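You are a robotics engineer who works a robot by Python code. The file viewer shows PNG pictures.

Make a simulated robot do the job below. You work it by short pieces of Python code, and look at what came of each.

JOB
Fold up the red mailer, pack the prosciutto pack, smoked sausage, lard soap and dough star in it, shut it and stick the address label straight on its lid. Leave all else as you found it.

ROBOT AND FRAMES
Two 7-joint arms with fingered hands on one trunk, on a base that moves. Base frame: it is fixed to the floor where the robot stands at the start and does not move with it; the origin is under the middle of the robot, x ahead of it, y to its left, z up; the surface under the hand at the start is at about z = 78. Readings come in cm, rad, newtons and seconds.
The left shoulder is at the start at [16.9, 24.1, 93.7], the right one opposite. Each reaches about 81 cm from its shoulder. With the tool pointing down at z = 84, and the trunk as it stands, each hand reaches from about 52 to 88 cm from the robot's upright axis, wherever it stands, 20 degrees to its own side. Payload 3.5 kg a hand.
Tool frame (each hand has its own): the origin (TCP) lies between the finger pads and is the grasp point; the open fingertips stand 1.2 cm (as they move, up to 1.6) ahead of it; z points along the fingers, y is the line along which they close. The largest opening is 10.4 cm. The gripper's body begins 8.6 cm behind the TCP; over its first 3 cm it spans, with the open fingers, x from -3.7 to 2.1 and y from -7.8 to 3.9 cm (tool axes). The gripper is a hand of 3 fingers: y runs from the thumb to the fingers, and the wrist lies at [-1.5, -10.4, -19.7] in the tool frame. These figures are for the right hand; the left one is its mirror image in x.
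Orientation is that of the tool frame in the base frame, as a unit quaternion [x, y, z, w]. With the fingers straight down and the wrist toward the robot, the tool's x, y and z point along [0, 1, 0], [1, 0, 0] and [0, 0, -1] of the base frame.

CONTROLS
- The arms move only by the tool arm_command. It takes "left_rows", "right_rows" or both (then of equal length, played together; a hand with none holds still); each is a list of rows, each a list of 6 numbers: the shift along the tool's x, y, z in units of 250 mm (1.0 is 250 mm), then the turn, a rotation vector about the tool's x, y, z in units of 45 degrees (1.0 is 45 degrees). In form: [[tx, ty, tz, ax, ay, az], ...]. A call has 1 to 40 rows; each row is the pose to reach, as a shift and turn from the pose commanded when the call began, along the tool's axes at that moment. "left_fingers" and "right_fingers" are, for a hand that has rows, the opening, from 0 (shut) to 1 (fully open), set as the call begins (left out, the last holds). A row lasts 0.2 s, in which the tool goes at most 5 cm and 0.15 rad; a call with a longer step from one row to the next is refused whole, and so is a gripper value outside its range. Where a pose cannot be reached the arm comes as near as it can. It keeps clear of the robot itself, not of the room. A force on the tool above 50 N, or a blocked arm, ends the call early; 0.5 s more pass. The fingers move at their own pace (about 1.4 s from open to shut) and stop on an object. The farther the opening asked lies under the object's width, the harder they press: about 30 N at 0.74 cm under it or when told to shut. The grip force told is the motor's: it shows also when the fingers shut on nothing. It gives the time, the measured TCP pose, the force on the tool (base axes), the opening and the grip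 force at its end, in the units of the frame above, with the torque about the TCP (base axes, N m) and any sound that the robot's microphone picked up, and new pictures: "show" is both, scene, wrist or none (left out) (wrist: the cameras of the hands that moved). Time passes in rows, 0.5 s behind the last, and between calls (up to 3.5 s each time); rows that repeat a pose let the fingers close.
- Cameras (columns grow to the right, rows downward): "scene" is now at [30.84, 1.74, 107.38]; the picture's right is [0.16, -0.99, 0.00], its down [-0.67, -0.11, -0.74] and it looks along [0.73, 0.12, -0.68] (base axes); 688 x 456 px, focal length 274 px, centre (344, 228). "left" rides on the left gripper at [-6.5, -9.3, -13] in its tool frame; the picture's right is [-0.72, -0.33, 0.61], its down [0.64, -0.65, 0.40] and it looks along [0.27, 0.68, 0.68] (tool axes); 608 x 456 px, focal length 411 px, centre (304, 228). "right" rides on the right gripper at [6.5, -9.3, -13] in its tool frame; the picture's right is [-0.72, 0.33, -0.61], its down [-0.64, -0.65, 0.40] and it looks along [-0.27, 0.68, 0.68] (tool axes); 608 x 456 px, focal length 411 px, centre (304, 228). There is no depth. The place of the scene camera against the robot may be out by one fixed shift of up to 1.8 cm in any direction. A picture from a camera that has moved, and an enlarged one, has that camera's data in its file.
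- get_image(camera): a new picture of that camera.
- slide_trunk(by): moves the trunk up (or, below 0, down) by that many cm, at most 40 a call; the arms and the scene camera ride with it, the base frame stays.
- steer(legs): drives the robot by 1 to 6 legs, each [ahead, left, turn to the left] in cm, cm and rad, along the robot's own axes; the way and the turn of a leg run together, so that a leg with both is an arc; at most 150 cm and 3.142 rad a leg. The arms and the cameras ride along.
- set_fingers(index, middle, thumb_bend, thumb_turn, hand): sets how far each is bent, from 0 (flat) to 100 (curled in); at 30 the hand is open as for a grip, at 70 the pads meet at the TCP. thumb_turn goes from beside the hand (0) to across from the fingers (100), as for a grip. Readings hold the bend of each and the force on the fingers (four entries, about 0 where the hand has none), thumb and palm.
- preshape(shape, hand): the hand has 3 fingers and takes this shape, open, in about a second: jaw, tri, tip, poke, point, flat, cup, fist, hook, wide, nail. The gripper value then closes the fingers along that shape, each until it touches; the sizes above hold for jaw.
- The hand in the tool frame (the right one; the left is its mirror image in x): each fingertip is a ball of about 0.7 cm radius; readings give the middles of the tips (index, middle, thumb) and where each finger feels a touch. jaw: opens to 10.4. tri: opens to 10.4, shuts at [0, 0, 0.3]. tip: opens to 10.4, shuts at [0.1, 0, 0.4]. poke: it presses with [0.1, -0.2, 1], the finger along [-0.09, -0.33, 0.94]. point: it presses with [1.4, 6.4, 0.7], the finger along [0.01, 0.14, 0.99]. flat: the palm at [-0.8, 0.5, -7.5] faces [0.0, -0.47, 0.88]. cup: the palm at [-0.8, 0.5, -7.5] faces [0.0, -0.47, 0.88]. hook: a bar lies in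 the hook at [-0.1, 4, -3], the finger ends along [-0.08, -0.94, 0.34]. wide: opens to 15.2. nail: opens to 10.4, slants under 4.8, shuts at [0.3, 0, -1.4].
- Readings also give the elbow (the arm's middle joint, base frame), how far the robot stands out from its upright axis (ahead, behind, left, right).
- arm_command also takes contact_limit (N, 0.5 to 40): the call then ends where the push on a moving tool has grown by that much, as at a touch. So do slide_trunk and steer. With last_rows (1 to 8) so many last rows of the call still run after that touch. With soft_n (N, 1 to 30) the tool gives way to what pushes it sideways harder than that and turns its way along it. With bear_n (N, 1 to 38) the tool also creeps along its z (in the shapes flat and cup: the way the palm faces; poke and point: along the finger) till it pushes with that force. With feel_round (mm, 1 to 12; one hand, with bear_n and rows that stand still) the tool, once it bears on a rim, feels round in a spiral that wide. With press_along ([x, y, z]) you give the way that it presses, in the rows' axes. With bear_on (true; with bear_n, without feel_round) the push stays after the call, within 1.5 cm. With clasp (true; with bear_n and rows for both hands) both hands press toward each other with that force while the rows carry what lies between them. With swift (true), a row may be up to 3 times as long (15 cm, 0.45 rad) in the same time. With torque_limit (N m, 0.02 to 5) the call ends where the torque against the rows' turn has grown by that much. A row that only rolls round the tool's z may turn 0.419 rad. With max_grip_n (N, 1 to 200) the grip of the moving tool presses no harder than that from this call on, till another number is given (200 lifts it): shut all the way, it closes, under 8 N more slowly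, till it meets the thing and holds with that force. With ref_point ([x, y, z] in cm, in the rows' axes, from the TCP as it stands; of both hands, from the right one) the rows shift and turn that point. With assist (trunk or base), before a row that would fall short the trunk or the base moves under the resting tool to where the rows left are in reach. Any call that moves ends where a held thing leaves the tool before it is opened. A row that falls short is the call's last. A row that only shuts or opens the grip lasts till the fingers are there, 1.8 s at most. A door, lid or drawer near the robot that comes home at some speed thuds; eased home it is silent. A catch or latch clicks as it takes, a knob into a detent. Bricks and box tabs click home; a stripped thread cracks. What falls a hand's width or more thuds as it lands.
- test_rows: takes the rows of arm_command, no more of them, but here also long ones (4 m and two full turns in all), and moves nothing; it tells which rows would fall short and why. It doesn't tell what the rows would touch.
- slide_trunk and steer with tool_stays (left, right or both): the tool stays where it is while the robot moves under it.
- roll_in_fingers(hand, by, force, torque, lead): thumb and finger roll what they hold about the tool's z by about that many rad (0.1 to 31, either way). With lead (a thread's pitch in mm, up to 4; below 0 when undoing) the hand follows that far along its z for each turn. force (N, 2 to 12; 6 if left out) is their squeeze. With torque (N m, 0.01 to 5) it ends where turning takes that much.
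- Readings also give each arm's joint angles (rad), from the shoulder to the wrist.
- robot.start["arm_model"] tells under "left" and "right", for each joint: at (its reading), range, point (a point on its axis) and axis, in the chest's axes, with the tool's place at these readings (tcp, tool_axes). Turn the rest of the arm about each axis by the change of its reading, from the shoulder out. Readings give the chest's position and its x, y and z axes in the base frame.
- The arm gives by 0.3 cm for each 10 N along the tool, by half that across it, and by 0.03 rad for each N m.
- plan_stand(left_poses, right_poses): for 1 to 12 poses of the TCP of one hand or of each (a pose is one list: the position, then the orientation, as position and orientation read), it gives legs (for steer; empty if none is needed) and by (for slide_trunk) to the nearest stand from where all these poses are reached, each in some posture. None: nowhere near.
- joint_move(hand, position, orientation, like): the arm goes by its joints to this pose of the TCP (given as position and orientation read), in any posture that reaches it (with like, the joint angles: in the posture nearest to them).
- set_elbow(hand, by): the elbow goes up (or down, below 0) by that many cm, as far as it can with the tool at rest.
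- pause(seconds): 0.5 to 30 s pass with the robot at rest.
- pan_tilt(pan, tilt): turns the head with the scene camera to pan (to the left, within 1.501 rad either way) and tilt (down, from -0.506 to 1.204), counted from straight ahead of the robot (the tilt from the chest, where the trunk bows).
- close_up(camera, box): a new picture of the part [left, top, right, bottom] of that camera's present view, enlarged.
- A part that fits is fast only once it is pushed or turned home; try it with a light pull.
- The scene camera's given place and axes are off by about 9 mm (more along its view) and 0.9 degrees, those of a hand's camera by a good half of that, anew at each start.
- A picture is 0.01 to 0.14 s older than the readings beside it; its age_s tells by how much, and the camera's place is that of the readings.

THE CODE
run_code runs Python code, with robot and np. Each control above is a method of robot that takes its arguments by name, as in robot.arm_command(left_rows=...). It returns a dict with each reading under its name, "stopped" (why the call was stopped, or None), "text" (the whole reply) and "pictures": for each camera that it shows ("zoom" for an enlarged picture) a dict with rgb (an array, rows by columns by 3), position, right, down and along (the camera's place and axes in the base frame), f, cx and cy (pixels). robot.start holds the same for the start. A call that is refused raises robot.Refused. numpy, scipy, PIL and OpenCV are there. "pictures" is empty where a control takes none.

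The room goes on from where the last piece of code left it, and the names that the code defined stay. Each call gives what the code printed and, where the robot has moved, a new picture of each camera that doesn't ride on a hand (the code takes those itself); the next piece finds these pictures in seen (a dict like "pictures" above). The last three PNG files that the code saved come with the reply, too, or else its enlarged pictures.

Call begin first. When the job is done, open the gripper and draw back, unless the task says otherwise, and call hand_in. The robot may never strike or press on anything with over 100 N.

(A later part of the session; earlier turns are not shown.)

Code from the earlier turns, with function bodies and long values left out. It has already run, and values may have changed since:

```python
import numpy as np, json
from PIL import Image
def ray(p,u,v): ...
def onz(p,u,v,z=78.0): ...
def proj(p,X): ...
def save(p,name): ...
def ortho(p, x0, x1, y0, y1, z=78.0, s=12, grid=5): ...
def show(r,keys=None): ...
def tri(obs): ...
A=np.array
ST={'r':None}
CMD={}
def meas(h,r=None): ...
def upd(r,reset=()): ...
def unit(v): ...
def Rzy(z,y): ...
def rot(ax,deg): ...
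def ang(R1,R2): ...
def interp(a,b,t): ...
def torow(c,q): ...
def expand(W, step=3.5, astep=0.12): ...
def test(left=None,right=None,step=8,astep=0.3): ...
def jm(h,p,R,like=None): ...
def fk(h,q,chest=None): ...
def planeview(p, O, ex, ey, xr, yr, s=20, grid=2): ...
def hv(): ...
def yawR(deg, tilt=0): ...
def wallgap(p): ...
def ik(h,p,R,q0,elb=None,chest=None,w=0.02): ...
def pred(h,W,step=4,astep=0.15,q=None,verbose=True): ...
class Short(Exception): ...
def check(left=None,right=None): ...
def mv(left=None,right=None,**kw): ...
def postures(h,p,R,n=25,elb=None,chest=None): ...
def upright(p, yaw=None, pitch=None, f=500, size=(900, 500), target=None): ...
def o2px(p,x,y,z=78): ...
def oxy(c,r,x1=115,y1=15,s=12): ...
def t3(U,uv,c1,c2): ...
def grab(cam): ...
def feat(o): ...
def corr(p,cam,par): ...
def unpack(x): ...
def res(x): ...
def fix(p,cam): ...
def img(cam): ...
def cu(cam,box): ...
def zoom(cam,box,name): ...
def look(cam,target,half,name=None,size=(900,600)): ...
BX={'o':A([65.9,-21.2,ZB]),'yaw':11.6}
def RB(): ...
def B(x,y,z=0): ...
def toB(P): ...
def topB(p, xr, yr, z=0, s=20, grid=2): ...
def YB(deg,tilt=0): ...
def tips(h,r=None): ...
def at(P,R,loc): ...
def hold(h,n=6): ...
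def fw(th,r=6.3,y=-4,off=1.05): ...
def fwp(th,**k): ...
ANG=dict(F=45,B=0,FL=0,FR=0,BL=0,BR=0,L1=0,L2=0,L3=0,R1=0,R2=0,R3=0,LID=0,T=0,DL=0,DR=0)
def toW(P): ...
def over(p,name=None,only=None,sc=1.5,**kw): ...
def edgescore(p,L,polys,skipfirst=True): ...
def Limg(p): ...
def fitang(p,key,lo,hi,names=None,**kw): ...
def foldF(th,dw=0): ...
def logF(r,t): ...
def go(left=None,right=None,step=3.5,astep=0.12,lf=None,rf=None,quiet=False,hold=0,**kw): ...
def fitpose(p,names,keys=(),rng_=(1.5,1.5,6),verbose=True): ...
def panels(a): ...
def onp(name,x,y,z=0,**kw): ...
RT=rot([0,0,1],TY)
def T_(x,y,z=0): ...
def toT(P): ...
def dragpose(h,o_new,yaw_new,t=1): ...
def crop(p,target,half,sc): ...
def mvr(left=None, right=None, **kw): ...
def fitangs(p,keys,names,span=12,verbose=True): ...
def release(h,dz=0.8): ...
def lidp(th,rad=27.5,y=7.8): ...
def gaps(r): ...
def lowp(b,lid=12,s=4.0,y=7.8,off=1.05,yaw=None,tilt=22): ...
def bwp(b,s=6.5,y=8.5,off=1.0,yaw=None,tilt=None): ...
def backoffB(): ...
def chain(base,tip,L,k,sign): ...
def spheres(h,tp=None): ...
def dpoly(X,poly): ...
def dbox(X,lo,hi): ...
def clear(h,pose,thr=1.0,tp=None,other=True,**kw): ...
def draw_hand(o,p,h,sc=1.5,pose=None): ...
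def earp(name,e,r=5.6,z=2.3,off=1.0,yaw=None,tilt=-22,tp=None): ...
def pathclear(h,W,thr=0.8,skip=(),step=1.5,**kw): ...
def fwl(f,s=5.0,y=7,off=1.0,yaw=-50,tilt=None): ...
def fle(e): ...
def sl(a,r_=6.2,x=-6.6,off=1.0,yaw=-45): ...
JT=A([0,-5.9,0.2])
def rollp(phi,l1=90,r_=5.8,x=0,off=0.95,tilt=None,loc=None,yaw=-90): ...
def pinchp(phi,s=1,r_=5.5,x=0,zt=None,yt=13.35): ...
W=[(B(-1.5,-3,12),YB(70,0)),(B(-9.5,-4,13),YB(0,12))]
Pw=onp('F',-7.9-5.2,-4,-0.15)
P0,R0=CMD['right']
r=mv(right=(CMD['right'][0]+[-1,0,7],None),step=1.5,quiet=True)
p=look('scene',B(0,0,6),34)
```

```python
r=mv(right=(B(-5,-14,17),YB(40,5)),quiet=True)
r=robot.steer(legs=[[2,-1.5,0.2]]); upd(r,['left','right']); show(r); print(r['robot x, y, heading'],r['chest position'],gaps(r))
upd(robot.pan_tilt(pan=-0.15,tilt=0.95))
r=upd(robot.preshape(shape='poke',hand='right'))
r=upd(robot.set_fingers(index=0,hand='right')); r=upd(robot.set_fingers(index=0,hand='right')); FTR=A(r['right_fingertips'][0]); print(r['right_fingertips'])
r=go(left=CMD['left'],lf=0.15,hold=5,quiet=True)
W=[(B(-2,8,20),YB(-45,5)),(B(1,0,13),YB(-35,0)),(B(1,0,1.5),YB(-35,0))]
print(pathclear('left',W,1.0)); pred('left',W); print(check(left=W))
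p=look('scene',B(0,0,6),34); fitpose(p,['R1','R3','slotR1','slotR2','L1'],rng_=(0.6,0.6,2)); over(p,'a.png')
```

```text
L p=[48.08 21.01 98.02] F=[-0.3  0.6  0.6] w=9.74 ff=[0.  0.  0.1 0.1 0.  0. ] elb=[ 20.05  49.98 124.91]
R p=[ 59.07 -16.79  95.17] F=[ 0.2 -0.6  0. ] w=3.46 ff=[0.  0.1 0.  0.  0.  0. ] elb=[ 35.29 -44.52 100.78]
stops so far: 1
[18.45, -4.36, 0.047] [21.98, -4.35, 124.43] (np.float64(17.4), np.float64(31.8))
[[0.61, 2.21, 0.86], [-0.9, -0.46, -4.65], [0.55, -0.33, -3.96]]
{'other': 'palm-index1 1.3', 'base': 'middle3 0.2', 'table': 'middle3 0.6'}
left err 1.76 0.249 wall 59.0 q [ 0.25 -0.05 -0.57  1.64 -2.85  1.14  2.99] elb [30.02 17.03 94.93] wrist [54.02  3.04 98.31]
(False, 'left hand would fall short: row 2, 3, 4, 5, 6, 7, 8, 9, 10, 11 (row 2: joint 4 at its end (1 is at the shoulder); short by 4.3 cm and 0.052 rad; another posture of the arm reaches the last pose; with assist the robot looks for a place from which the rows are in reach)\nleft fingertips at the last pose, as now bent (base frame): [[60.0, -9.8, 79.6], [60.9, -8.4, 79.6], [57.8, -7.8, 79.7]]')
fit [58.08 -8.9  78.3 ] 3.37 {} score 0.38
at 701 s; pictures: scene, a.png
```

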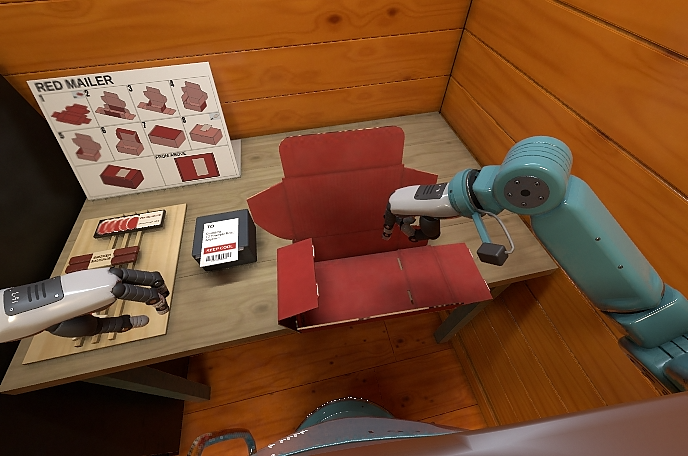

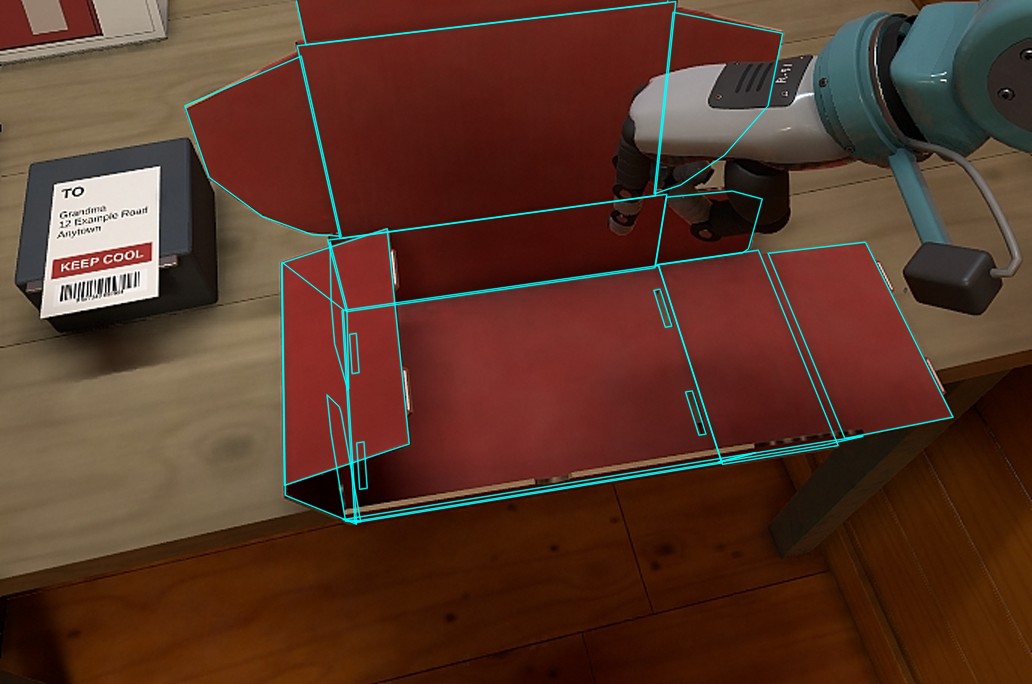

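```python
r=mv(right=(B(-2,-27,16),YB(70,0)),quiet=True); print(gaps(r))
for i in range(3):
    r=upd(robot.set_fingers(index=0,hand='right')); print(r['right_fingertips'],r['right_bend'],r['right_finger forces'])
    if r['right_bend'][0]<3: break
print(r['left_joint angles'])
for q,pts in postures('left',B(-3,14,22),YB(-50,5),n=15): print(q,pts[3])
```

```text
(np.float64(8.8), np.float64(12.7))
[[0.58, 2.27, 0.78], [-0.9, -0.46, -4.65], [0.55, -0.33, -3.96]] [52.0, 93.0, 100.0, 100.0] [0.1, 0.0, 0.1, 0.1, 0.0, 0.0]
[[0.63, 2.53, 0.78], [-0.9, -0.46, -4.65], [0.55, -0.33, -3.96]] [50.0, 93.0, 100.0, 100.0] [0.1, 0.0, 0.0, 0.0, 0.0, 0.0]
[[0.63, 3.67, 0.78], [-0.9, -0.46, -4.65], [0.55, -0.33, -3.96]] [42.0, 93.0, 100.0, 100.0] [0.0, 0.0, 0.0, 0.0, 0.0, 0.1]
[1.295, 1.716, -1.67, 2.438, -1.356, 0.393, 2.464]
[ 0.56  0.49 -0.58  2.45  0.75 -1.64  0.25] [ 36.51  33.15 100.76]
[ 0.69  0.63 -0.74  2.45 -2.34  1.5  -2.75] [ 38.07  36.85 104.39]
[ 0.74  0.68 -0.8   2.45  0.81 -1.46  0.43] [ 38.53  37.81 105.65]
[ 0.35  0.07 -0.31  2.45 -2.62  1.93  2.99] [33.05 21.63 95.8 ]
[-1.14  2.37  0.98  2.45  0.7  -0.74  1.22] [ 44.36  40.23 130.3 ]
at 706 s; pictures: scene
```

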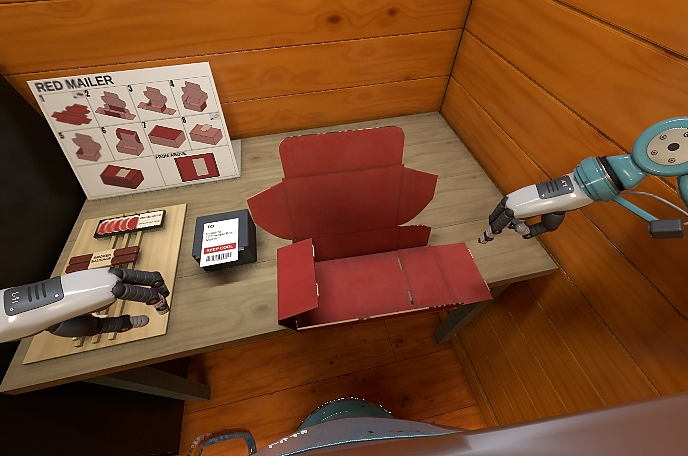

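```python
r=upd(robot.set_elbow(hand='right',by=-7),['right']); print(gaps(r),r['right_joint angles'])
for i in range(4):
    r=upd(robot.set_fingers(index=0,hand='right')); print(r['right_fingertips'],r['right_bend'])
    if r['right_bend'][0]<3: break
FTR=A(r['right_fingertips'][0])
def jcheck(h,q1,n=9):
    q0=A(ST['r'][h+'_joint angles']); 
    for t in np.linspace(0,1,n):
        P,R,pts=fk(h,q0+(A(q1)-q0)*t); print(P,'elb',pts[3],clear(h,(P,R),4))
w=(A([50,16,99.]),YB(-55,5))
q1,e,ea,pts=ik('left',w[0],w[1],[0.56,0.6,-0.58,2.3,0.75,-1.5,0.25]); print(q1,e)
jcheck('left',q1)
```

```text
(np.float64(15.2), np.float64(12.6)) [0.187, 0.661, 0.257, 1.955, 1.335, -1.787, -0.942]
[[0.83, 4.93, 0.58], [-0.9, -0.46, -4.65], [0.55, -0.33, -3.96]] [36.0, 93.0, 100.0, 100.0]
[[0.96, 7.89, -0.82], [-0.9, -0.46, -4.65], [0.62, -0.43, -3.97]] [16.0, 93.0, 100.0, 100.0]
[[1.13, 9.29, -2.07], [-0.9, -0.46, -4.65], [0.62, -0.43, -3.97]] [2.0, 93.0, 100.0, 100.0]
[ 0.15  0.91 -0.11  2.5   1.18 -1.34 -0.07] 0.45114934017420005
[48.07 21.07 98.06] elb [ 19.85  49.93 124.52] {}
[ 52.36  16.   103.26] elb [ 22.84  50.07 123.7 ] {}
[ 56.58  13.18 107.94] elb [ 25.43  49.89 122.13] {}
[ 60.38  12.67 110.77] elb [ 27.42  49.42 119.92] {}
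[ 63.01  13.73 110.89] elb [ 28.71  48.67 117.25] {}
[ 63.57  15.22 108.43] elb [ 29.18  47.68 114.28] {}
[ 61.46  16.19 104.58] elb [ 28.81  46.48 111.22] {}
[ 56.81  16.37 100.97] elb [ 27.58  45.07 108.24] {}
[50.41 16.13 98.87] elb [ 25.54  43.48 105.55] {}
at 711 s; pictures: scene
```

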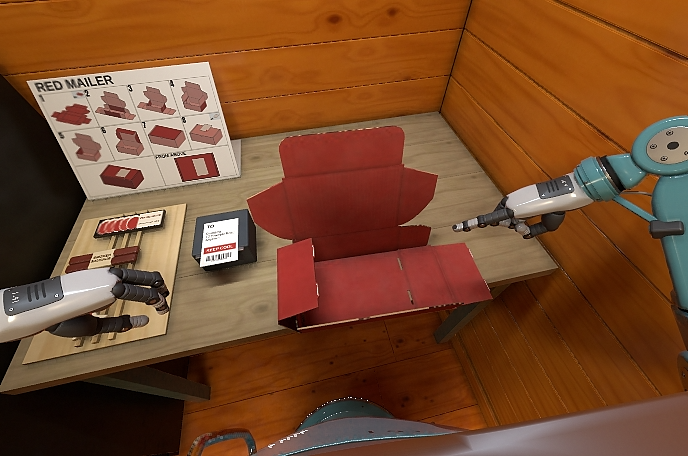

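```python
r=robot.slide_trunk(by=4,tool_stays='both'); upd(r,['left','right']); print(r['chest position'],gaps(r))
w=(A([53,14,98.]),YB(-55,5))
q1,e,ea,pts=ik('left',w[0],w[1],[0.4,0.6,-0.4,2.3,0.85,-1.4,0.1]); print(q1,e)
r=jm('left',*w,like=q1); print(r['left_joint angles'])
W=[(B(-1,6,18),YB(-45,0)),(B(1,0,14),YB(-35,0)),(B(1,0,1.5),YB(-35,0))]
print(pathclear('left',W,1.0)); pred('left',W)
r=mv(left=W,step=2.5,quiet=True)
r=hold('left',20)
def rear(name,e,tilt=-20):
    yaw={'FR':np.interp(e,[0,60],[78,88]),'BR':np.interp(e,[0,60],[92,86])}[name]
    return earp(name,e,yaw=yaw,tilt=tilt,z=2.5,tp=FTR)
W=[at(B(3,-23,7),YB(85,-15),FTR),at(B(11.5,-22,4),YB(90,-20),FTR),at(B(11.5,-17.6,2.6),YB(92,-20),FTR),rear('BR',-6)]
print(pathclear('right',W)); pred('right',W+[rear('BR',e) for e in range(0,121,15)]); print(check(right=W+[rear('BR',e) for e in range(0,121,15)]))
for e in [0,20,45,70,90,120]: print(e,clear('right',rear('BR',e),BR=e))
```

```text
[21.09, -4.4, 128.47] (np.float64(16.5), np.float64(12.7))
[ 0.19  0.79 -0.31  2.35  0.99 -1.27 -0.14] 1.131684793910495e-05
L p=[52.89 13.86 98.13] F=[-0.2 -0.6  0.1] w=1.57 ff=[0. 0. 0. 0. 0. 0.] elb=[ 26.07  40.72 107.36]
R p=[ 57.56 -36.01  94.13] F=[-0.9 -0.7 -0.6] w=8.41 ff=[0.1 0.  0.  0.  0.  0. ] elb=[ 29.52 -45.89 104.4 ]
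stops so far: 1
[0.195, 0.806, -0.335, 2.349, 0.993, -1.253, -0.131]
{'base': 'middle3 0.2', 'table': 'middle3 0.6'}
left err 0.00 0.000 wall 55.3 q [ 0.41  0.06 -0.98  1.5   0.05 -1.04  0.43] elb [ 33.4   19.69 100.4 ] wrist [50.97 -2.08 99.52]
resync left 0.46 0.002
L p=[59.33 -8.64 79.5 ] F=[-2.1  1.6 19.8] w=1.72 ff=[ 0.9  0.   0.1  0.  19.   0.1] elb=[ 33.95  19.78 100.56]
R p=[ 57.47 -36.09  94.06] F=[-0.8 -0.3 -0.5] w=8.46 ff=[0.1 0.  0.1 0.  0.  0. ] elb=[ 29.52 -45.89 104.4 ]
left joints allow a turn about the tool's z of: [1.571, -0.349]
stops so far: 1
{'BR': 'index1 0.1'}
right err 0.00 0.000 wall 11.8 q [ 0.44  0.4  -0.33  1.48  0.77 -1.61 -1.22] elb [ 37.25 -38.67 103.25] wrist [ 64.18 -31.22 104.7 ]
(True, 'every row is in reach\nright fingertips at the last pose, as now bent (base frame): [[61.6, -18.6, 81.5], [63.6, -27.0, 87.3], [62.1, -27.2, 86.7]]')
0 {'BR': 'index1 -0.5'}
20 {'BR': 'index1 -0.3'}
45 {'BR': 'index2 -0.2'}
70 {'BR': 'index2 -0.2'}
90 {'BR': 'index2 -0.1'}
120 {'BR': 'index3 -0.1'}
at 720 s; pictures: scene
```

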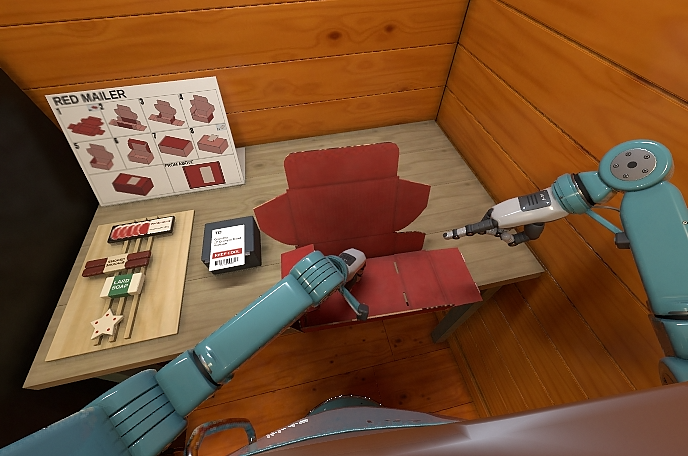

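```python
r=upd(robot.pause(seconds=0.5)); FTR=A(r['right_fingertips'][0]); print(FTR)
def rear(name,e,tilt=-20):
    yaw={'FR':np.interp(e,[0,60],[76,88]),'BR':np.interp(e,[0,60],[95,86])}[name]
    return earp(name,e,yaw=yaw,tilt=tilt,z=np.interp(e,[0,120],[3.6,2.0]),r=np.interp(e,[0,120],[5.2,6.1]),tp=FTR)
W=[at(B(3,-23,7),YB(85,-15),FTR),at(B(12,-22,4.5),YB(92,-20),FTR),at(B(12,-17.3,3.6),YB(95,-20),FTR),rear('BR',-8)]
for w in W: r=mv(right=w,step=2,quiet=True); print(gaps(r))
for e in [20,45,70,95,119]:
    r=mvr(right=[rear('BR',x) for x in (e-16,e-8,e)],step=0.5,hold=1,quiet=True); print(e,r['right_finger forces'],toB(tips('right'))[0])
robot.pause(seconds=2)
p=look('scene',B(3,-10,5),18); print(fitang(p,'BR',90,135)); over(p,'b.png',BR=116)
P0,R0=CMD['right']
r=mvr(right=[(P0+RB()@[0,-d,0],R0) for d in (3,7)],step=0.7,quiet=True); print(r['right_finger forces'])
r=mv(right=(P0+RB()@[-2,-10,3],R0),quiet=True); print(gaps(r))
p=look('scene',B(3,-10,5),18); ANG['BR']=88; fitangs(p,['BR','B'],['BR'],span=8); over(p,'a.png')
```

```text
[ 1.15  9.39 -2.24]
(np.float64(16.2), np.float64(11.6))
(np.float64(22.2), np.float64(14.1))
(np.float64(24.0), np.float64(19.0))
(np.float64(22.8), np.float64(19.4))
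20 [1.2, 0.0, 0.1, 0.0, 0.0, 0.1] [  7.48 -16.71   3.83]
45 [0.9, 0.1, 0.0, 0.0, 0.0, 0.0] [  4.88 -16.63   3.39]
70 [1.1, 0.1, 0.0, 0.0, 0.0, 0.0] [  2.85 -14.56   3.43]
95 [1.1, 0.1, 0.0, 0.0, 0.0, 0.1] [  2.64 -12.14   3.31]
119 [0.9, 0.0, 0.1, 0.0, 0.0, 0.0] [ 2.59 -9.22  2.97]
(np.float64(119.0), np.float64(0.37))
[0.0, 0.0, 0.1, 0.1, 0.1, 0.1]
(np.float64(16.9), np.float64(17.0))
{'BR': 87.5, 'B': 77.6} score 0.49
at 743 s; pictures: scene, b.png, a.png
```

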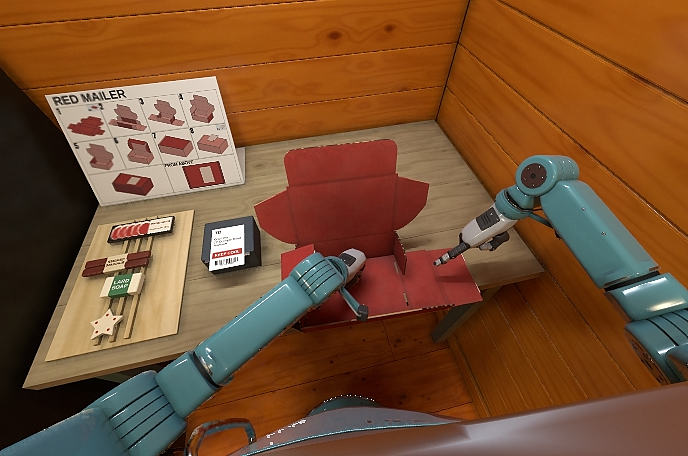

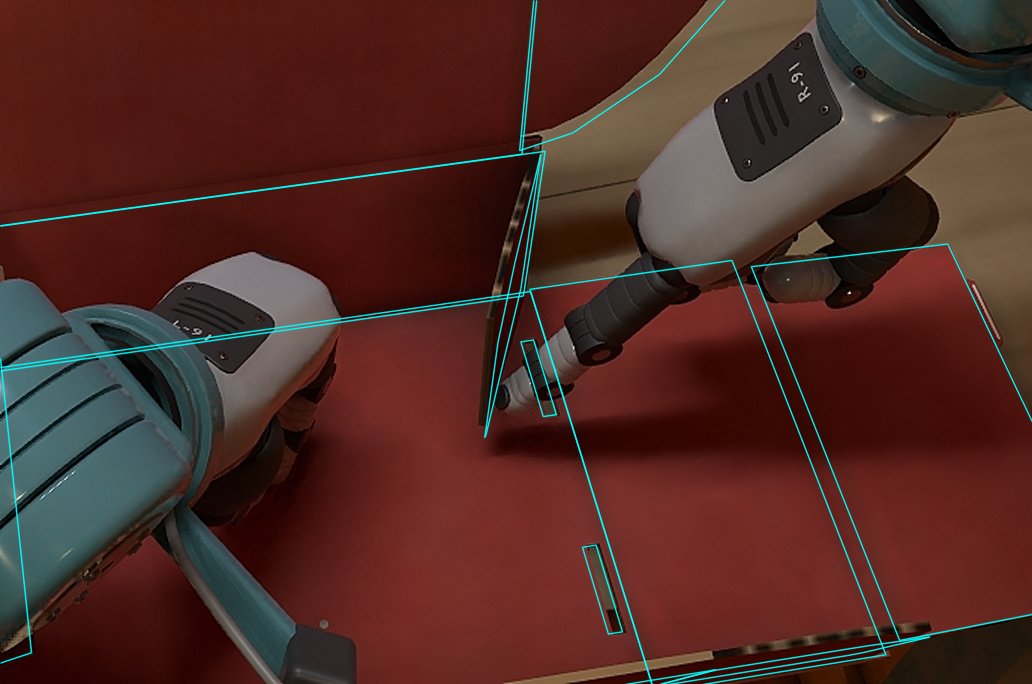

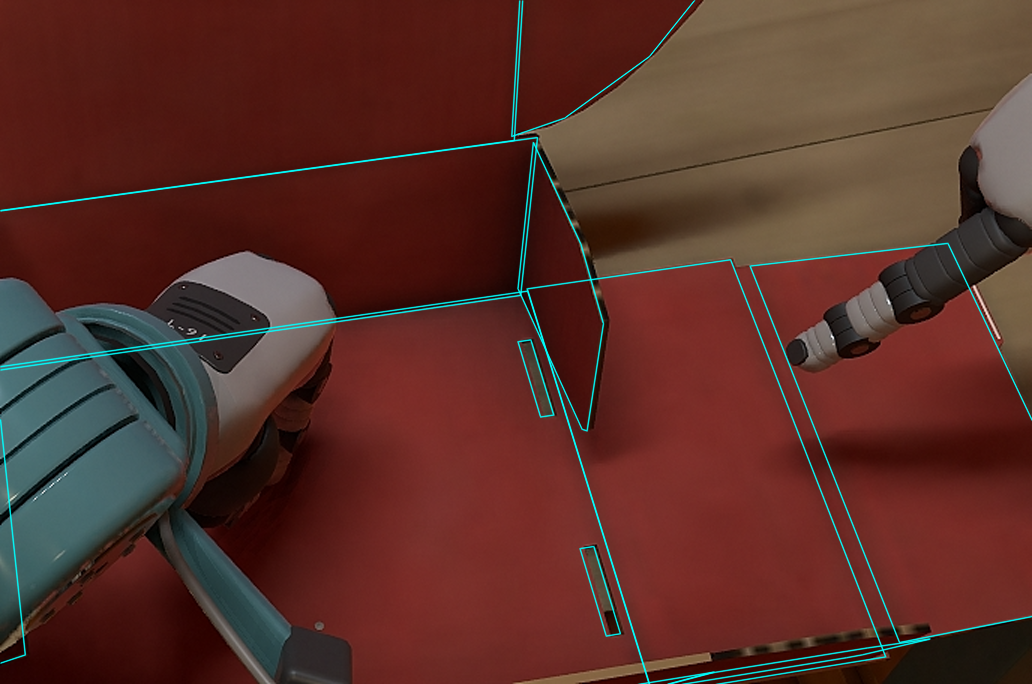

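```python
ANG['F']=76
W=[at(B(-2,-22,10),YB(85,-15),FTR),at(B(-12,-20,10.5),YB(78,-15),FTR),at(B(-12,-17.3,3.8),YB(76,-15),FTR),rear('FR',-8,-15)]
print(pathclear('right',W)); pred('right',W+[rear('FR',e,-15) for e in range(0,121,15)]); print([clear('right',rear('FR',e,-15),FR=e) for e in (0,45,90,120)])
for w in W:
    r=mv(right=w,step=2,quiet=True); print(gaps(r))
    if gaps(r)[0]<10: r=upd(robot.set_elbow(hand='right',by=-5),['right']); print('elbow',gaps(r))
for e in [20,45,70,95,119]:
    r=mvr(right=[rear('FR',x,-15) for x in (e-16,e-8,e)],step=0.5,hold=1,quiet=True); print(e,r['right_finger forces'],toB(tips('right'))[0],gaps(r))
robot.pause(seconds=2)
P0,R0=CMD['right']
r=mvr(right=[(P0+RB()@[0,-d,0],R0) for d in (3,7)],step=0.7,quiet=True); print(r['right_finger forces'])
r=mv(right=(P0+RB()@[2,-9,3],R0),quiet=True); print(gaps(r))
p=look('scene',B(-1,-10,5),18); ANG['FR']=88; fitangs(p,['FR','F'],['FR'],span=8); over(p,'a.png')
```

```text
{'FR': 'index2 -0.1'}
right err 0.00 0.000 wall 12.9 q [ 0.22  0.43 -0.21  1.68  0.83 -1.62 -1.27] elb [ 31.72 -40.08 101.62] wrist [ 58.81 -33.34 103.49]
[{'FR': 'index2 -0.8'}, {'FR': 'index2 -0.6'}, {'FR': 'index3 -0.4'}, {'FR': 'index3 -0.3'}]
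(np.float64(14.6), np.float64(13.0))
(np.float64(15.2), np.float64(15.9))
(np.float64(18.1), np.float64(18.5))
(np.float64(18.2), np.float64(18.6))
20 [1.4, 0.0, 0.0, 0.1, 0.0, 0.0] [ -7.38 -17.33   3.83] (np.float64(17.7), np.float64(18.1))
45 [1.0, 0.0, 0.1, 0.0, 0.0, 0.0] [ -5.03 -16.65   3.91] (np.float64(17.8), np.float64(18.6))
70 [1.1, 0.0, 0.0, 0.1, 0.0, 0.0] [ -3.34 -14.41   4.4 ] (np.float64(18.9), np.float64(20.3))
95 [0.8, 0.0, 0.1, 0.0, 0.0, 0.1] [ -3.13 -12.02   4.03] (np.float64(20.2), np.float64(22.7))
119 [1.0, 0.1, 0.1, 0.0, 0.0, 0.0] [-3.32 -9.46  3.67] (np.float64(21.3), np.float64(25.2))
[0.1, 0.1, 0.0, 0.0, 0.0, 0.1]
(np.float64(17.3), np.float64(16.1))
{'FR': 87.8, 'F': 76.8} score 0.47
at 766 s; pictures: scene, a.png
```

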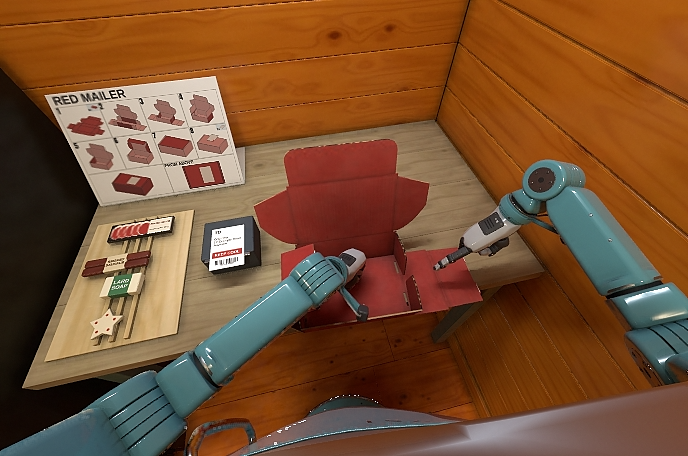

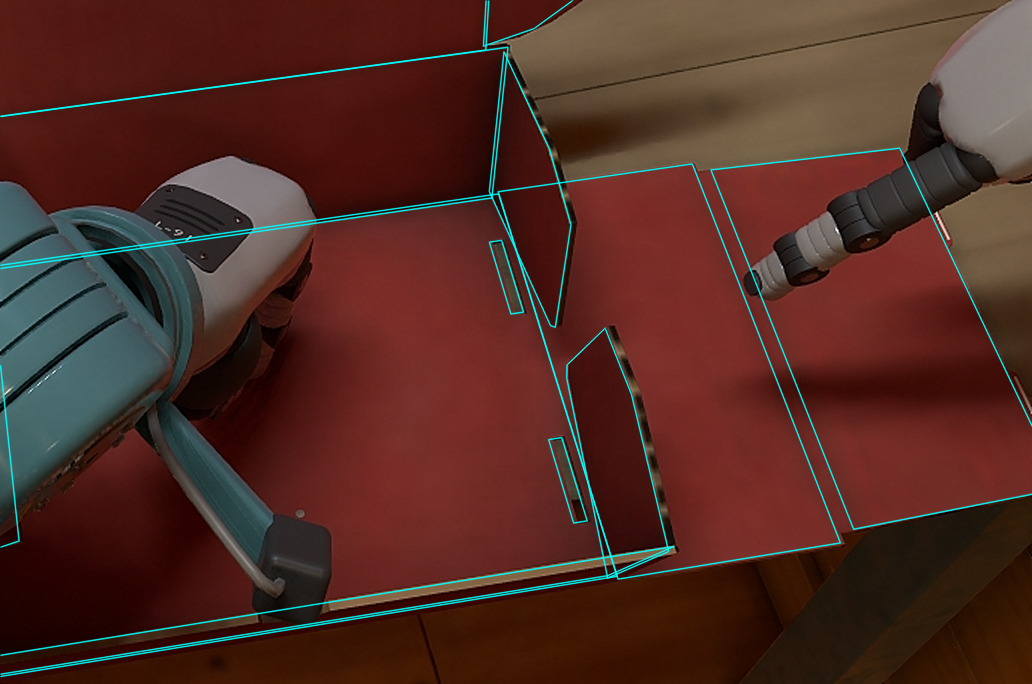

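```python
r=release('left',1.0)
r=mv(left=[(B(1,0,15),YB(-35,0)),(B(-1,14,22),YB(-70,15))],quiet=True)
r=mv(right=[at(B(0,-19,14),YB(70,-10),FTR)],quiet=True)
r=upd(robot.preshape(shape='tip',hand='right'))
r=mv(right=[(B(0,-12.3,13),YB(0,0))],rf=0.82,hold=4,quiet=True); print(r['right_fingertips'],toB(tips('right')),gaps(r))
p=look('scene',B(0,-5,5),26); fitpose(p,['R1','R3','slotR1','slotR2','L1'],rng_=(0.5,0.5,1.5)); fitangs(p,['BR','B'],['BR'],span=5); over(p,'a.png')
pr=img('right'); over(pr,'b.png')
print(toB(onp('FR',-15.5,-16.8,-0.15)),toB(onp('BR',15.5,-16.8,-0.15)))
```

```text
resync left 1.53 0.003
[[0.03, 4.92, 0.4], [-0.9, -0.46, -4.65], [-0.05, -5.04, 0.34]] [[  4.74 -12.24  12.91]
 [ -0.64 -13.2   17.95]
 [ -5.22 -12.38  12.95]] (np.float64(29.3), np.float64(36.6))
fit [58.   -8.91 78.3 ] 3.56 {} score 0.30
{'BR': 88.7, 'B': 73.8} score 0.43
[ -5.01 -12.23   8.33] [  5.46 -12.16   8.47]
at 776 s; pictures: scene, a.png, b.png
```

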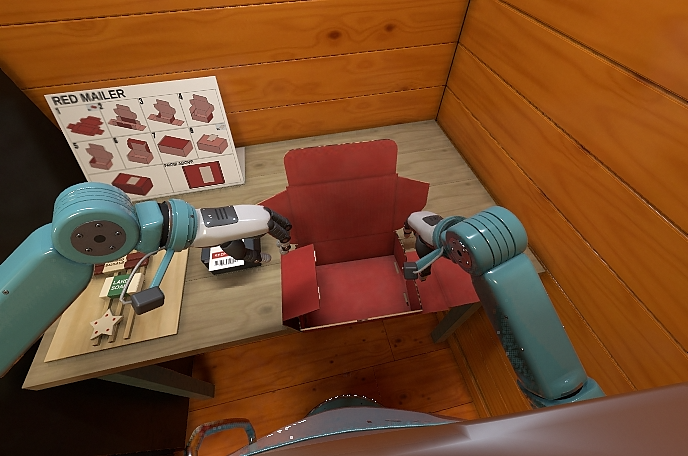

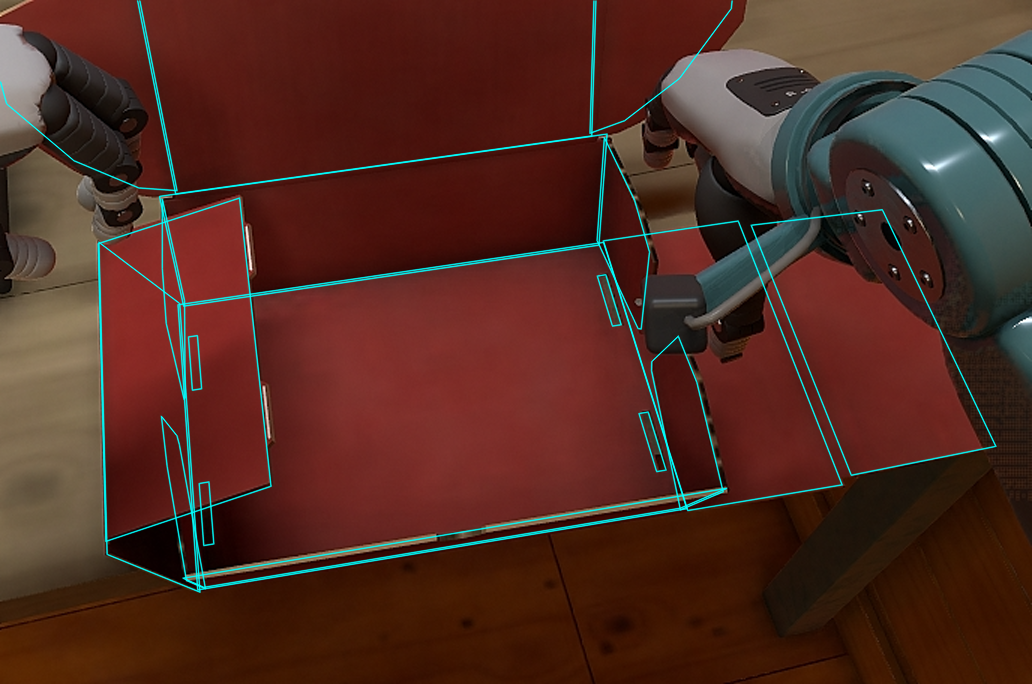

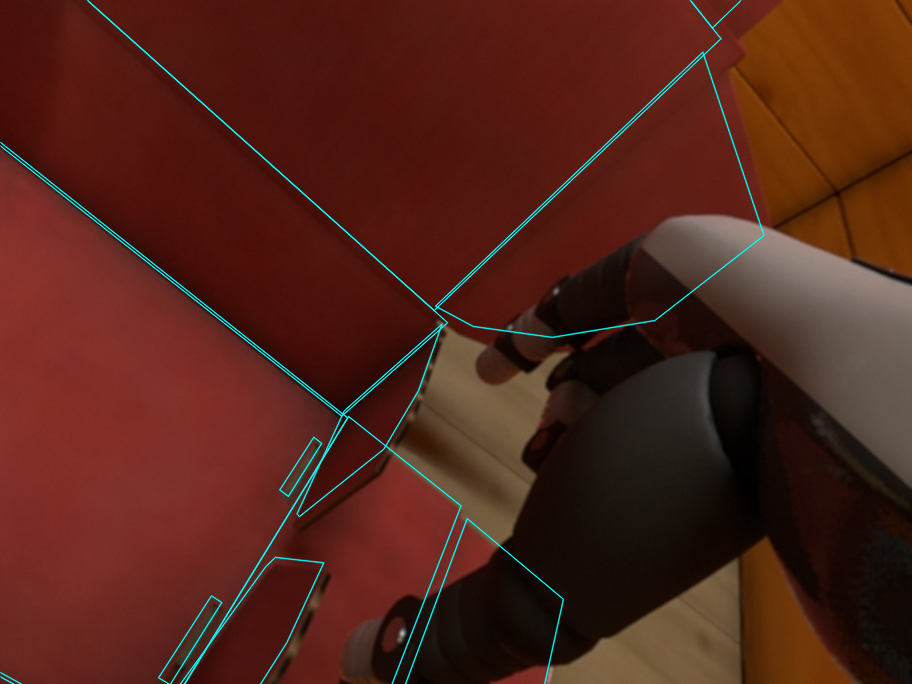

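```python
ANG.update(B=77,BR=87,FR=86.5)
Rr=YB(0.3,0)
r=mv(right=[(B(0.1,-12.35,9.9),Rr)],step=0.8,hold=2,quiet=True); print(toB(tips('right')),r['right_finger forces'])
pr=img('right'); over(pr,'b.png')
p=look('scene',B(0,-12,7),10); over(p,'a.png')
```

```text
[[  4.98 -12.32   9.58]
 [ -0.39 -13.31  14.62]
 [ -4.97 -12.51   9.62]] [0.0, 0.0, 0.0, 0.0, 0.1, 0.0]
at 777 s; pictures: scene, b.png, a.png
```

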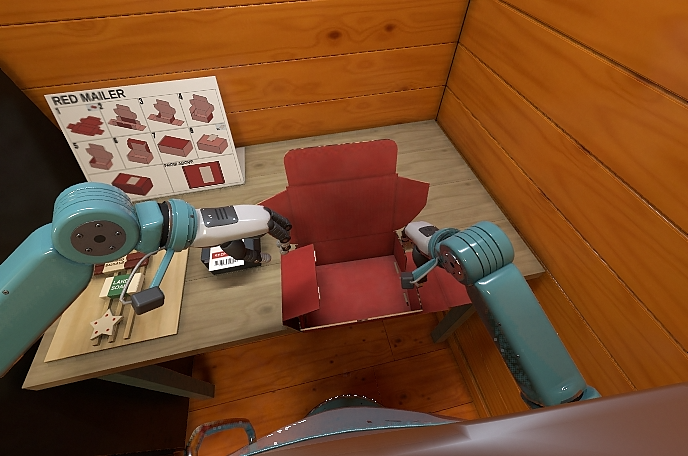

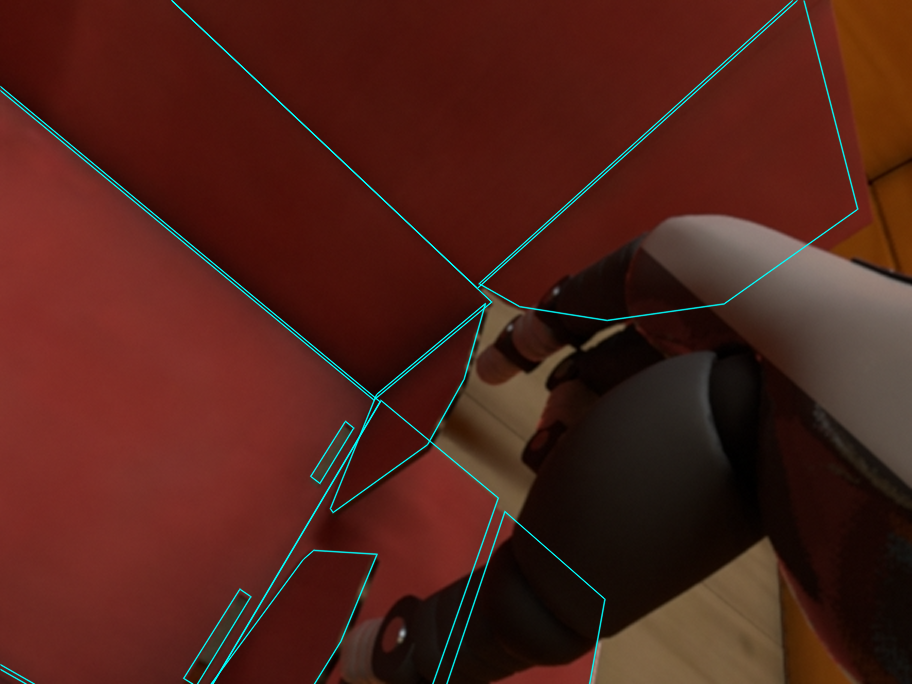

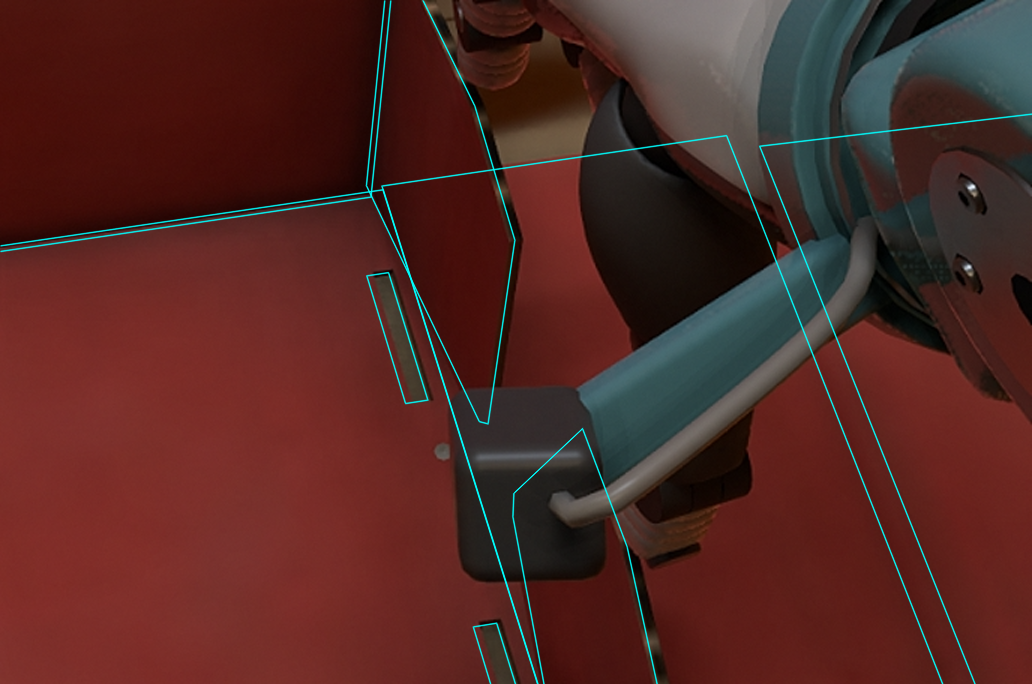

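```python
for z,o in [(9.35,None),(9.1,None),(8.85,0.72),(8.65,0.62),(8.45,0.52)]:
    r=mvr(right=[(B(0.1,-12.35,z),Rr)],rf=o,step=0.15,hold=2,quiet=True); T=toB(tips('right')); print(z,T[0],T[2],r['right_finger forces'])
p=look('scene',B(0,0,7),26); ANG.update(B=87,F=87); fitangs(p,['B','LID'],['DL','DR','T'],span=6); fitangs(p,['F'],['F'],span=6); over(p,'a.png')
pr=img('right'); over(pr,'b.png')
```

```text
9.35 [  4.89 -12.35   9.13] [ -5.07 -12.54   9.17] [0.0, 0.0, 0.0, 0.0, 0.0, 0.0]
9.1 [  5.02 -12.31   8.9 ] [ -5.06 -12.53   8.95] [0.1, 0.0, 0.1, 0.0, 0.2, 0.1]
STOPPED: stopped in row 4 (right hand): the held thing left the tool; the commanded pose is now the measured one
L p=[ 56.21   4.94 100.59] F=[ 0.1  0.7 -0.7] w=1.67 ff=[0.  0.  0.1 0.1 0.  0. ] elb=[ 33.26  39.08 107.62]
R p=[ 58.81 -21.36  87.48] F=[-0.7 -0.6 -0.1] w=7.63 ff=[0.1 0.  0.1 0.  0.  0.1] elb=[ 24.11 -34.34  98.4 ]
right joints allow a turn about the tool's z of: [0.524, -4.189]
stops so far: 1
stopped in row 4 (right hand): the held thing left the tool; the commanded pose is now the measured one
8.85 [  4.54 -12.44   8.49] [ -4.39 -12.36   8.6 ] [2.2, 0.1, 0.1, 0.1, 2.1, 0.0]
STOPPED: stopped in row 4 (right hand): the held thing left the tool; the commanded pose is now the measured one
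L p=[ 56.11   4.85 100.54] F=[-0.2 -0.4  0.1] w=1.67 ff=[0.  0.  0.  0.  0.  0.1] elb=[ 33.26  39.08 107.62]
R p=[ 59.02 -21.03  87.54] F=[-1.7 -0.7 16.7] w=5.52 ff=[10.5  0.1  0.1  0.1  7.1  0.1] elb=[ 24.06 -33.87  98.75]
right joints allow a turn about the tool's z of: [0.349, -4.189]
stops so far: 1
stopped in row 4 (right hand): the held thing left the tool; the commanded pose is now the measured one
8.65 [  4.1  -12.4    8.87] [ -3.5  -12.59   8.91] [16.8, 0.0, 0.0, 0.0, 11.1, 0.0]
8.45 [  2.37 -12.26   8.05] [ -2.33 -12.38   8.1 ] [7.0, 0.0, 0.1, 0.0, 6.7, 0.0]
{'B': 88.5, 'LID': 0.8} score 0.16
{'F': 85.8} score 0.43
at 787 s; pictures: scene, a.png, b.png
```

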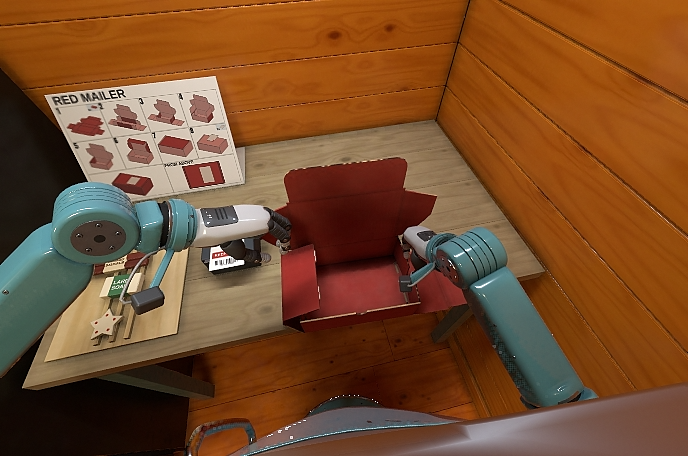

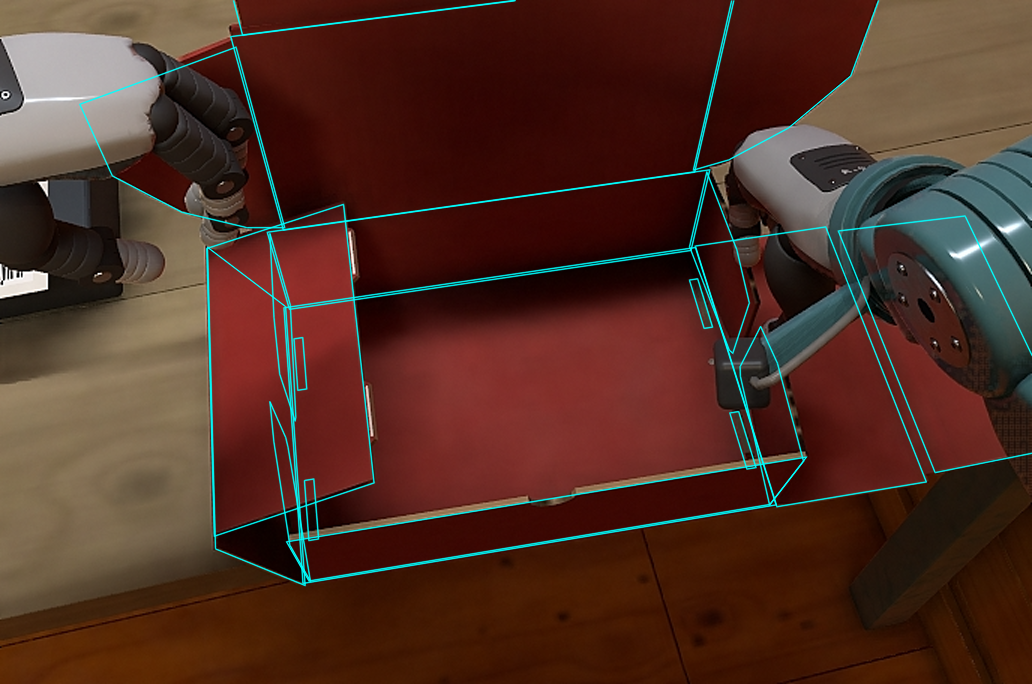

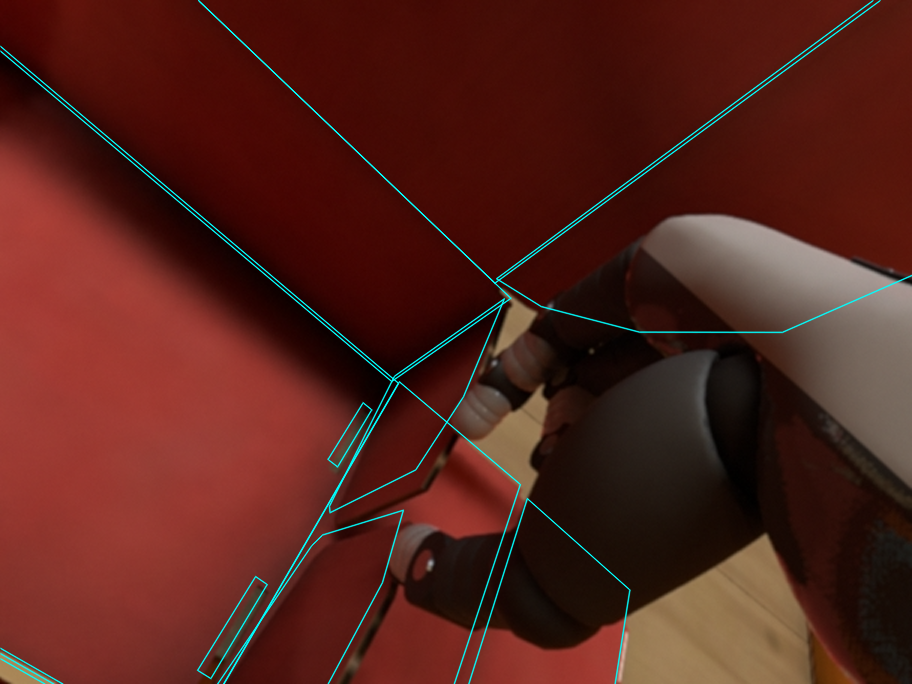

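```python
r=mvr(right=[(CMD['right'][0]+[0,0,0.15],None)],step=0.15,hold=2,quiet=True); print(r['right_finger forces'])
p=look('scene',B(0,3,9),30); ANG.update(B=89,LID=2,F=87); fitpose(p,['R1','R3','slotR1','L1'],rng_=(0.4,0.4,1)); fitangs(p,['B','LID'],['DR','T'],span=6); fitangs(p,['L1','L3'],['L1','L3'],span=5); over(p,'a.png')
def thumbp(l1,s=1,st=5.0,tl=44,off=1.0,x=0):
    n='L' if s>0 else 'R'; P=onp(n+'1',x,s*(12.35+st),-off,**{n+'1':l1}); return at(P,YB(-90*s,tl),JT)
r=go(left=CMD['left'],lf=1.0,hold=6,quiet=True)
W=[thumbp(50,st=9,off=3),thumbp(60),thumbp(66)]
print(pathclear('left',W,1.0))
for l1,tl,st in [(68,44,5),(75,42,5),(82,40,4.6),(90,38,4.3)]: print(l1,clear('left',thumbp(l1,tl=tl,st=st),L1=l1))
pred('left',W+[thumbp(90,tl=38,st=4.3)]+[pinchp(f)[0] for f in range(92,181,20)])
```

```text
[8.1, 0.0, 0.0, 0.1, 6.3, 0.0]
fit [58.03 -8.92 78.3 ] 3.44 {} score 0.28
{'B': 86.6, 'LID': 0.8} score 0.28
{'L1': 67.9, 'L3': 59.2} score 0.43
{'L3': 'index3 0.3', 'L1': 'thumb3 0.3'}
68 {'L1': 'thumb3 0.2'}
75 {'L1': 'thumb3 0.2'}
82 {'FL': 'thumb3 0.6', 'L1': 'thumb3 0.2'}
90 {'FL': 'thumb3 0.0', 'BL': 'thumb3 0.5', 'L1': 'thumb3 0.2'}
left err 0.00 0.000 wall 66.2 q [ 0.58  0.36 -0.91  1.55  0.96 -1.24 -0.79] elb [ 37.09  28.8  103.72] wrist [ 58.23  10.49 102.48]
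at 794 s; pictures: scene, a.png
```

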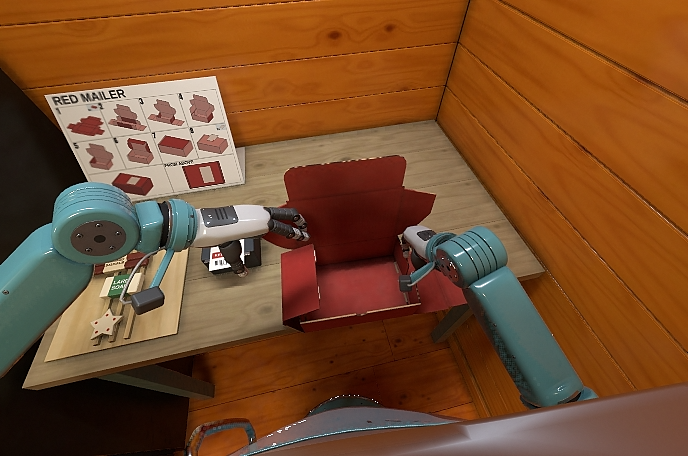

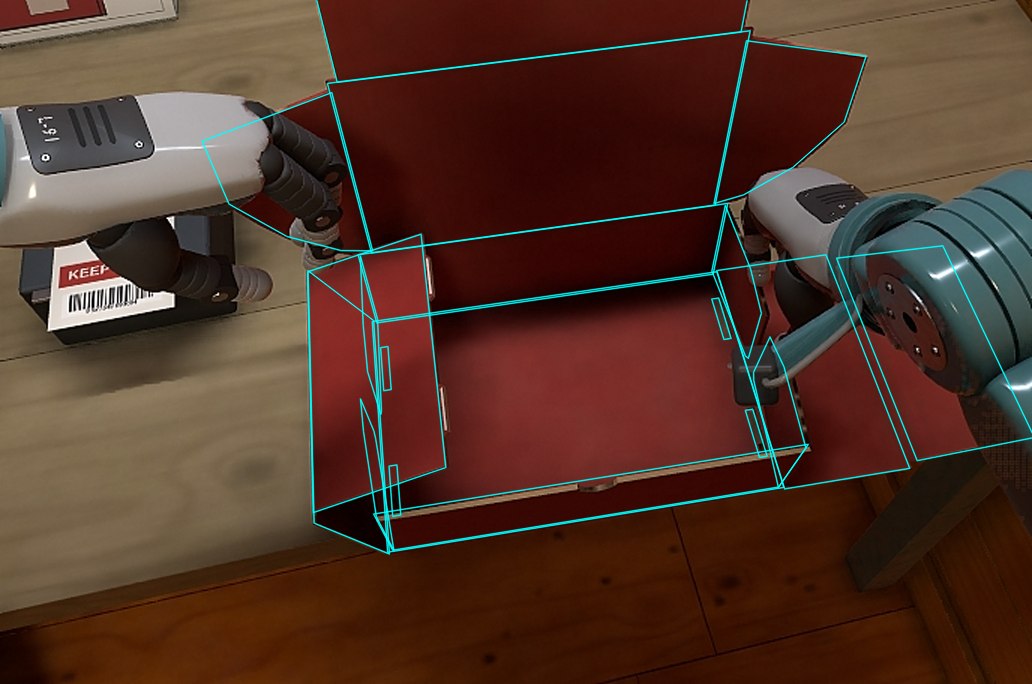

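```python
ANG.update(F=86)
r=mv(left=W,step=2,quiet=True); print(r['left_finger forces'])
r=mvr(left=[thumbp(l1,tl=tl,st=st) for l1,tl,st in [(75,42,5),(82,40,4.6),(90,38,4.3)]],step=0.5,hold=2,quiet=True); print(r['left_finger forces'],toB(tips('left')))
w,o,a=pinchp(88)
r=mvr(left=[thumbp(90,tl=37,st=4.3)],quiet=True)
for phi in [80,92,102,112,122,132,142]:
    w,o,a=pinchp(phi)
    r=mvr(left=[w],lf=o,step=0.4,hold=2,quiet=True); T=toB(tips('left')); print(phi,round(o,2),A(r['left_force'])@RB(),r['left_finger forces'],T[1],T[2],r['right_finger forces'])
    if sum(r['left_finger forces'][:2])>9: break
p=look('scene',B(0,9,6),16); over(p,'a.png',**a)
pl=img('left'); save(pl,'b.png')
```

```text
[0.1, 0.0, 0.0, 0.0, 0.4, 0.0]
[0.0, 0.0, 0.0, 0.0, 2.5, 0.0] [[-0.57  3.97 11.5 ]
 [ 1.17  3.71 11.54]
 [-0.07 13.19  4.46]]
80 0.72 [ 1.09  1.44 -0.6 ] [0.0, 0.0, 0.0, 0.0, 1.3, 0.0] [ 0.75  6.57 10.38] [-0.32 13.28  4.42] [8.3, 0.0, 0.1, 0.1, 6.6, 0.0]
92 0.68 [-0.19  1.91  0.3 ] [0.0, 0.1, 0.0, 0.0, 0.9, 0.0] [0.86 6.27 9.08] [-0.32 13.4   4.59] [8.3, 0.1, 0.0, 0.0, 6.6, 0.1]
102 0.64 [ 0.14  0.59 -0.1 ] [0.2, 0.4, 0.0, 0.0, 0.2, 0.0] [0.94 6.15 8.1 ] [-0.25 13.42  4.44] [8.1, 0.0, 0.0, 0.0, 6.7, 0.1]
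112 0.59 [-0.09  1.91  1.8 ] [0.5, 0.1, 0.0, 0.0, 2.3, 0.0] [0.82 6.22 7.16] [-0.42 13.05  4.37] [8.1, 0.0, 0.0, 0.0, 6.8, 0.0]
122 0.54 [0.33 0.48 1.7 ] [0.7, 0.0, 0.0, 0.0, 1.2, 0.0] [0.84 6.31 6.28] [-0.29 13.1   4.15] [8.1, 0.1, 0.0, 0.1, 6.9, 0.0]
132 0.48 [-0.25  2.52  2.3 ] [0.9, 0.1, 0.0, 0.1, 3.6, 0.1] [0.87 7.04 5.21] [-0.29 13.12  3.92] [7.8, 0.0, 0.1, 0.1, 6.9, 0.0]
142 0.41 [-1.08  0.37  1.5 ] [1.2, 0.0, 0.1, 0.0, 0.9, 0.0] [0.98 7.81 4.4 ] [-0.14 12.45  4.02] [7.5, 0.1, 0.0, 0.1, 7.1, 0.1]
at 813 s; pictures: scene, a.png, b.png
```

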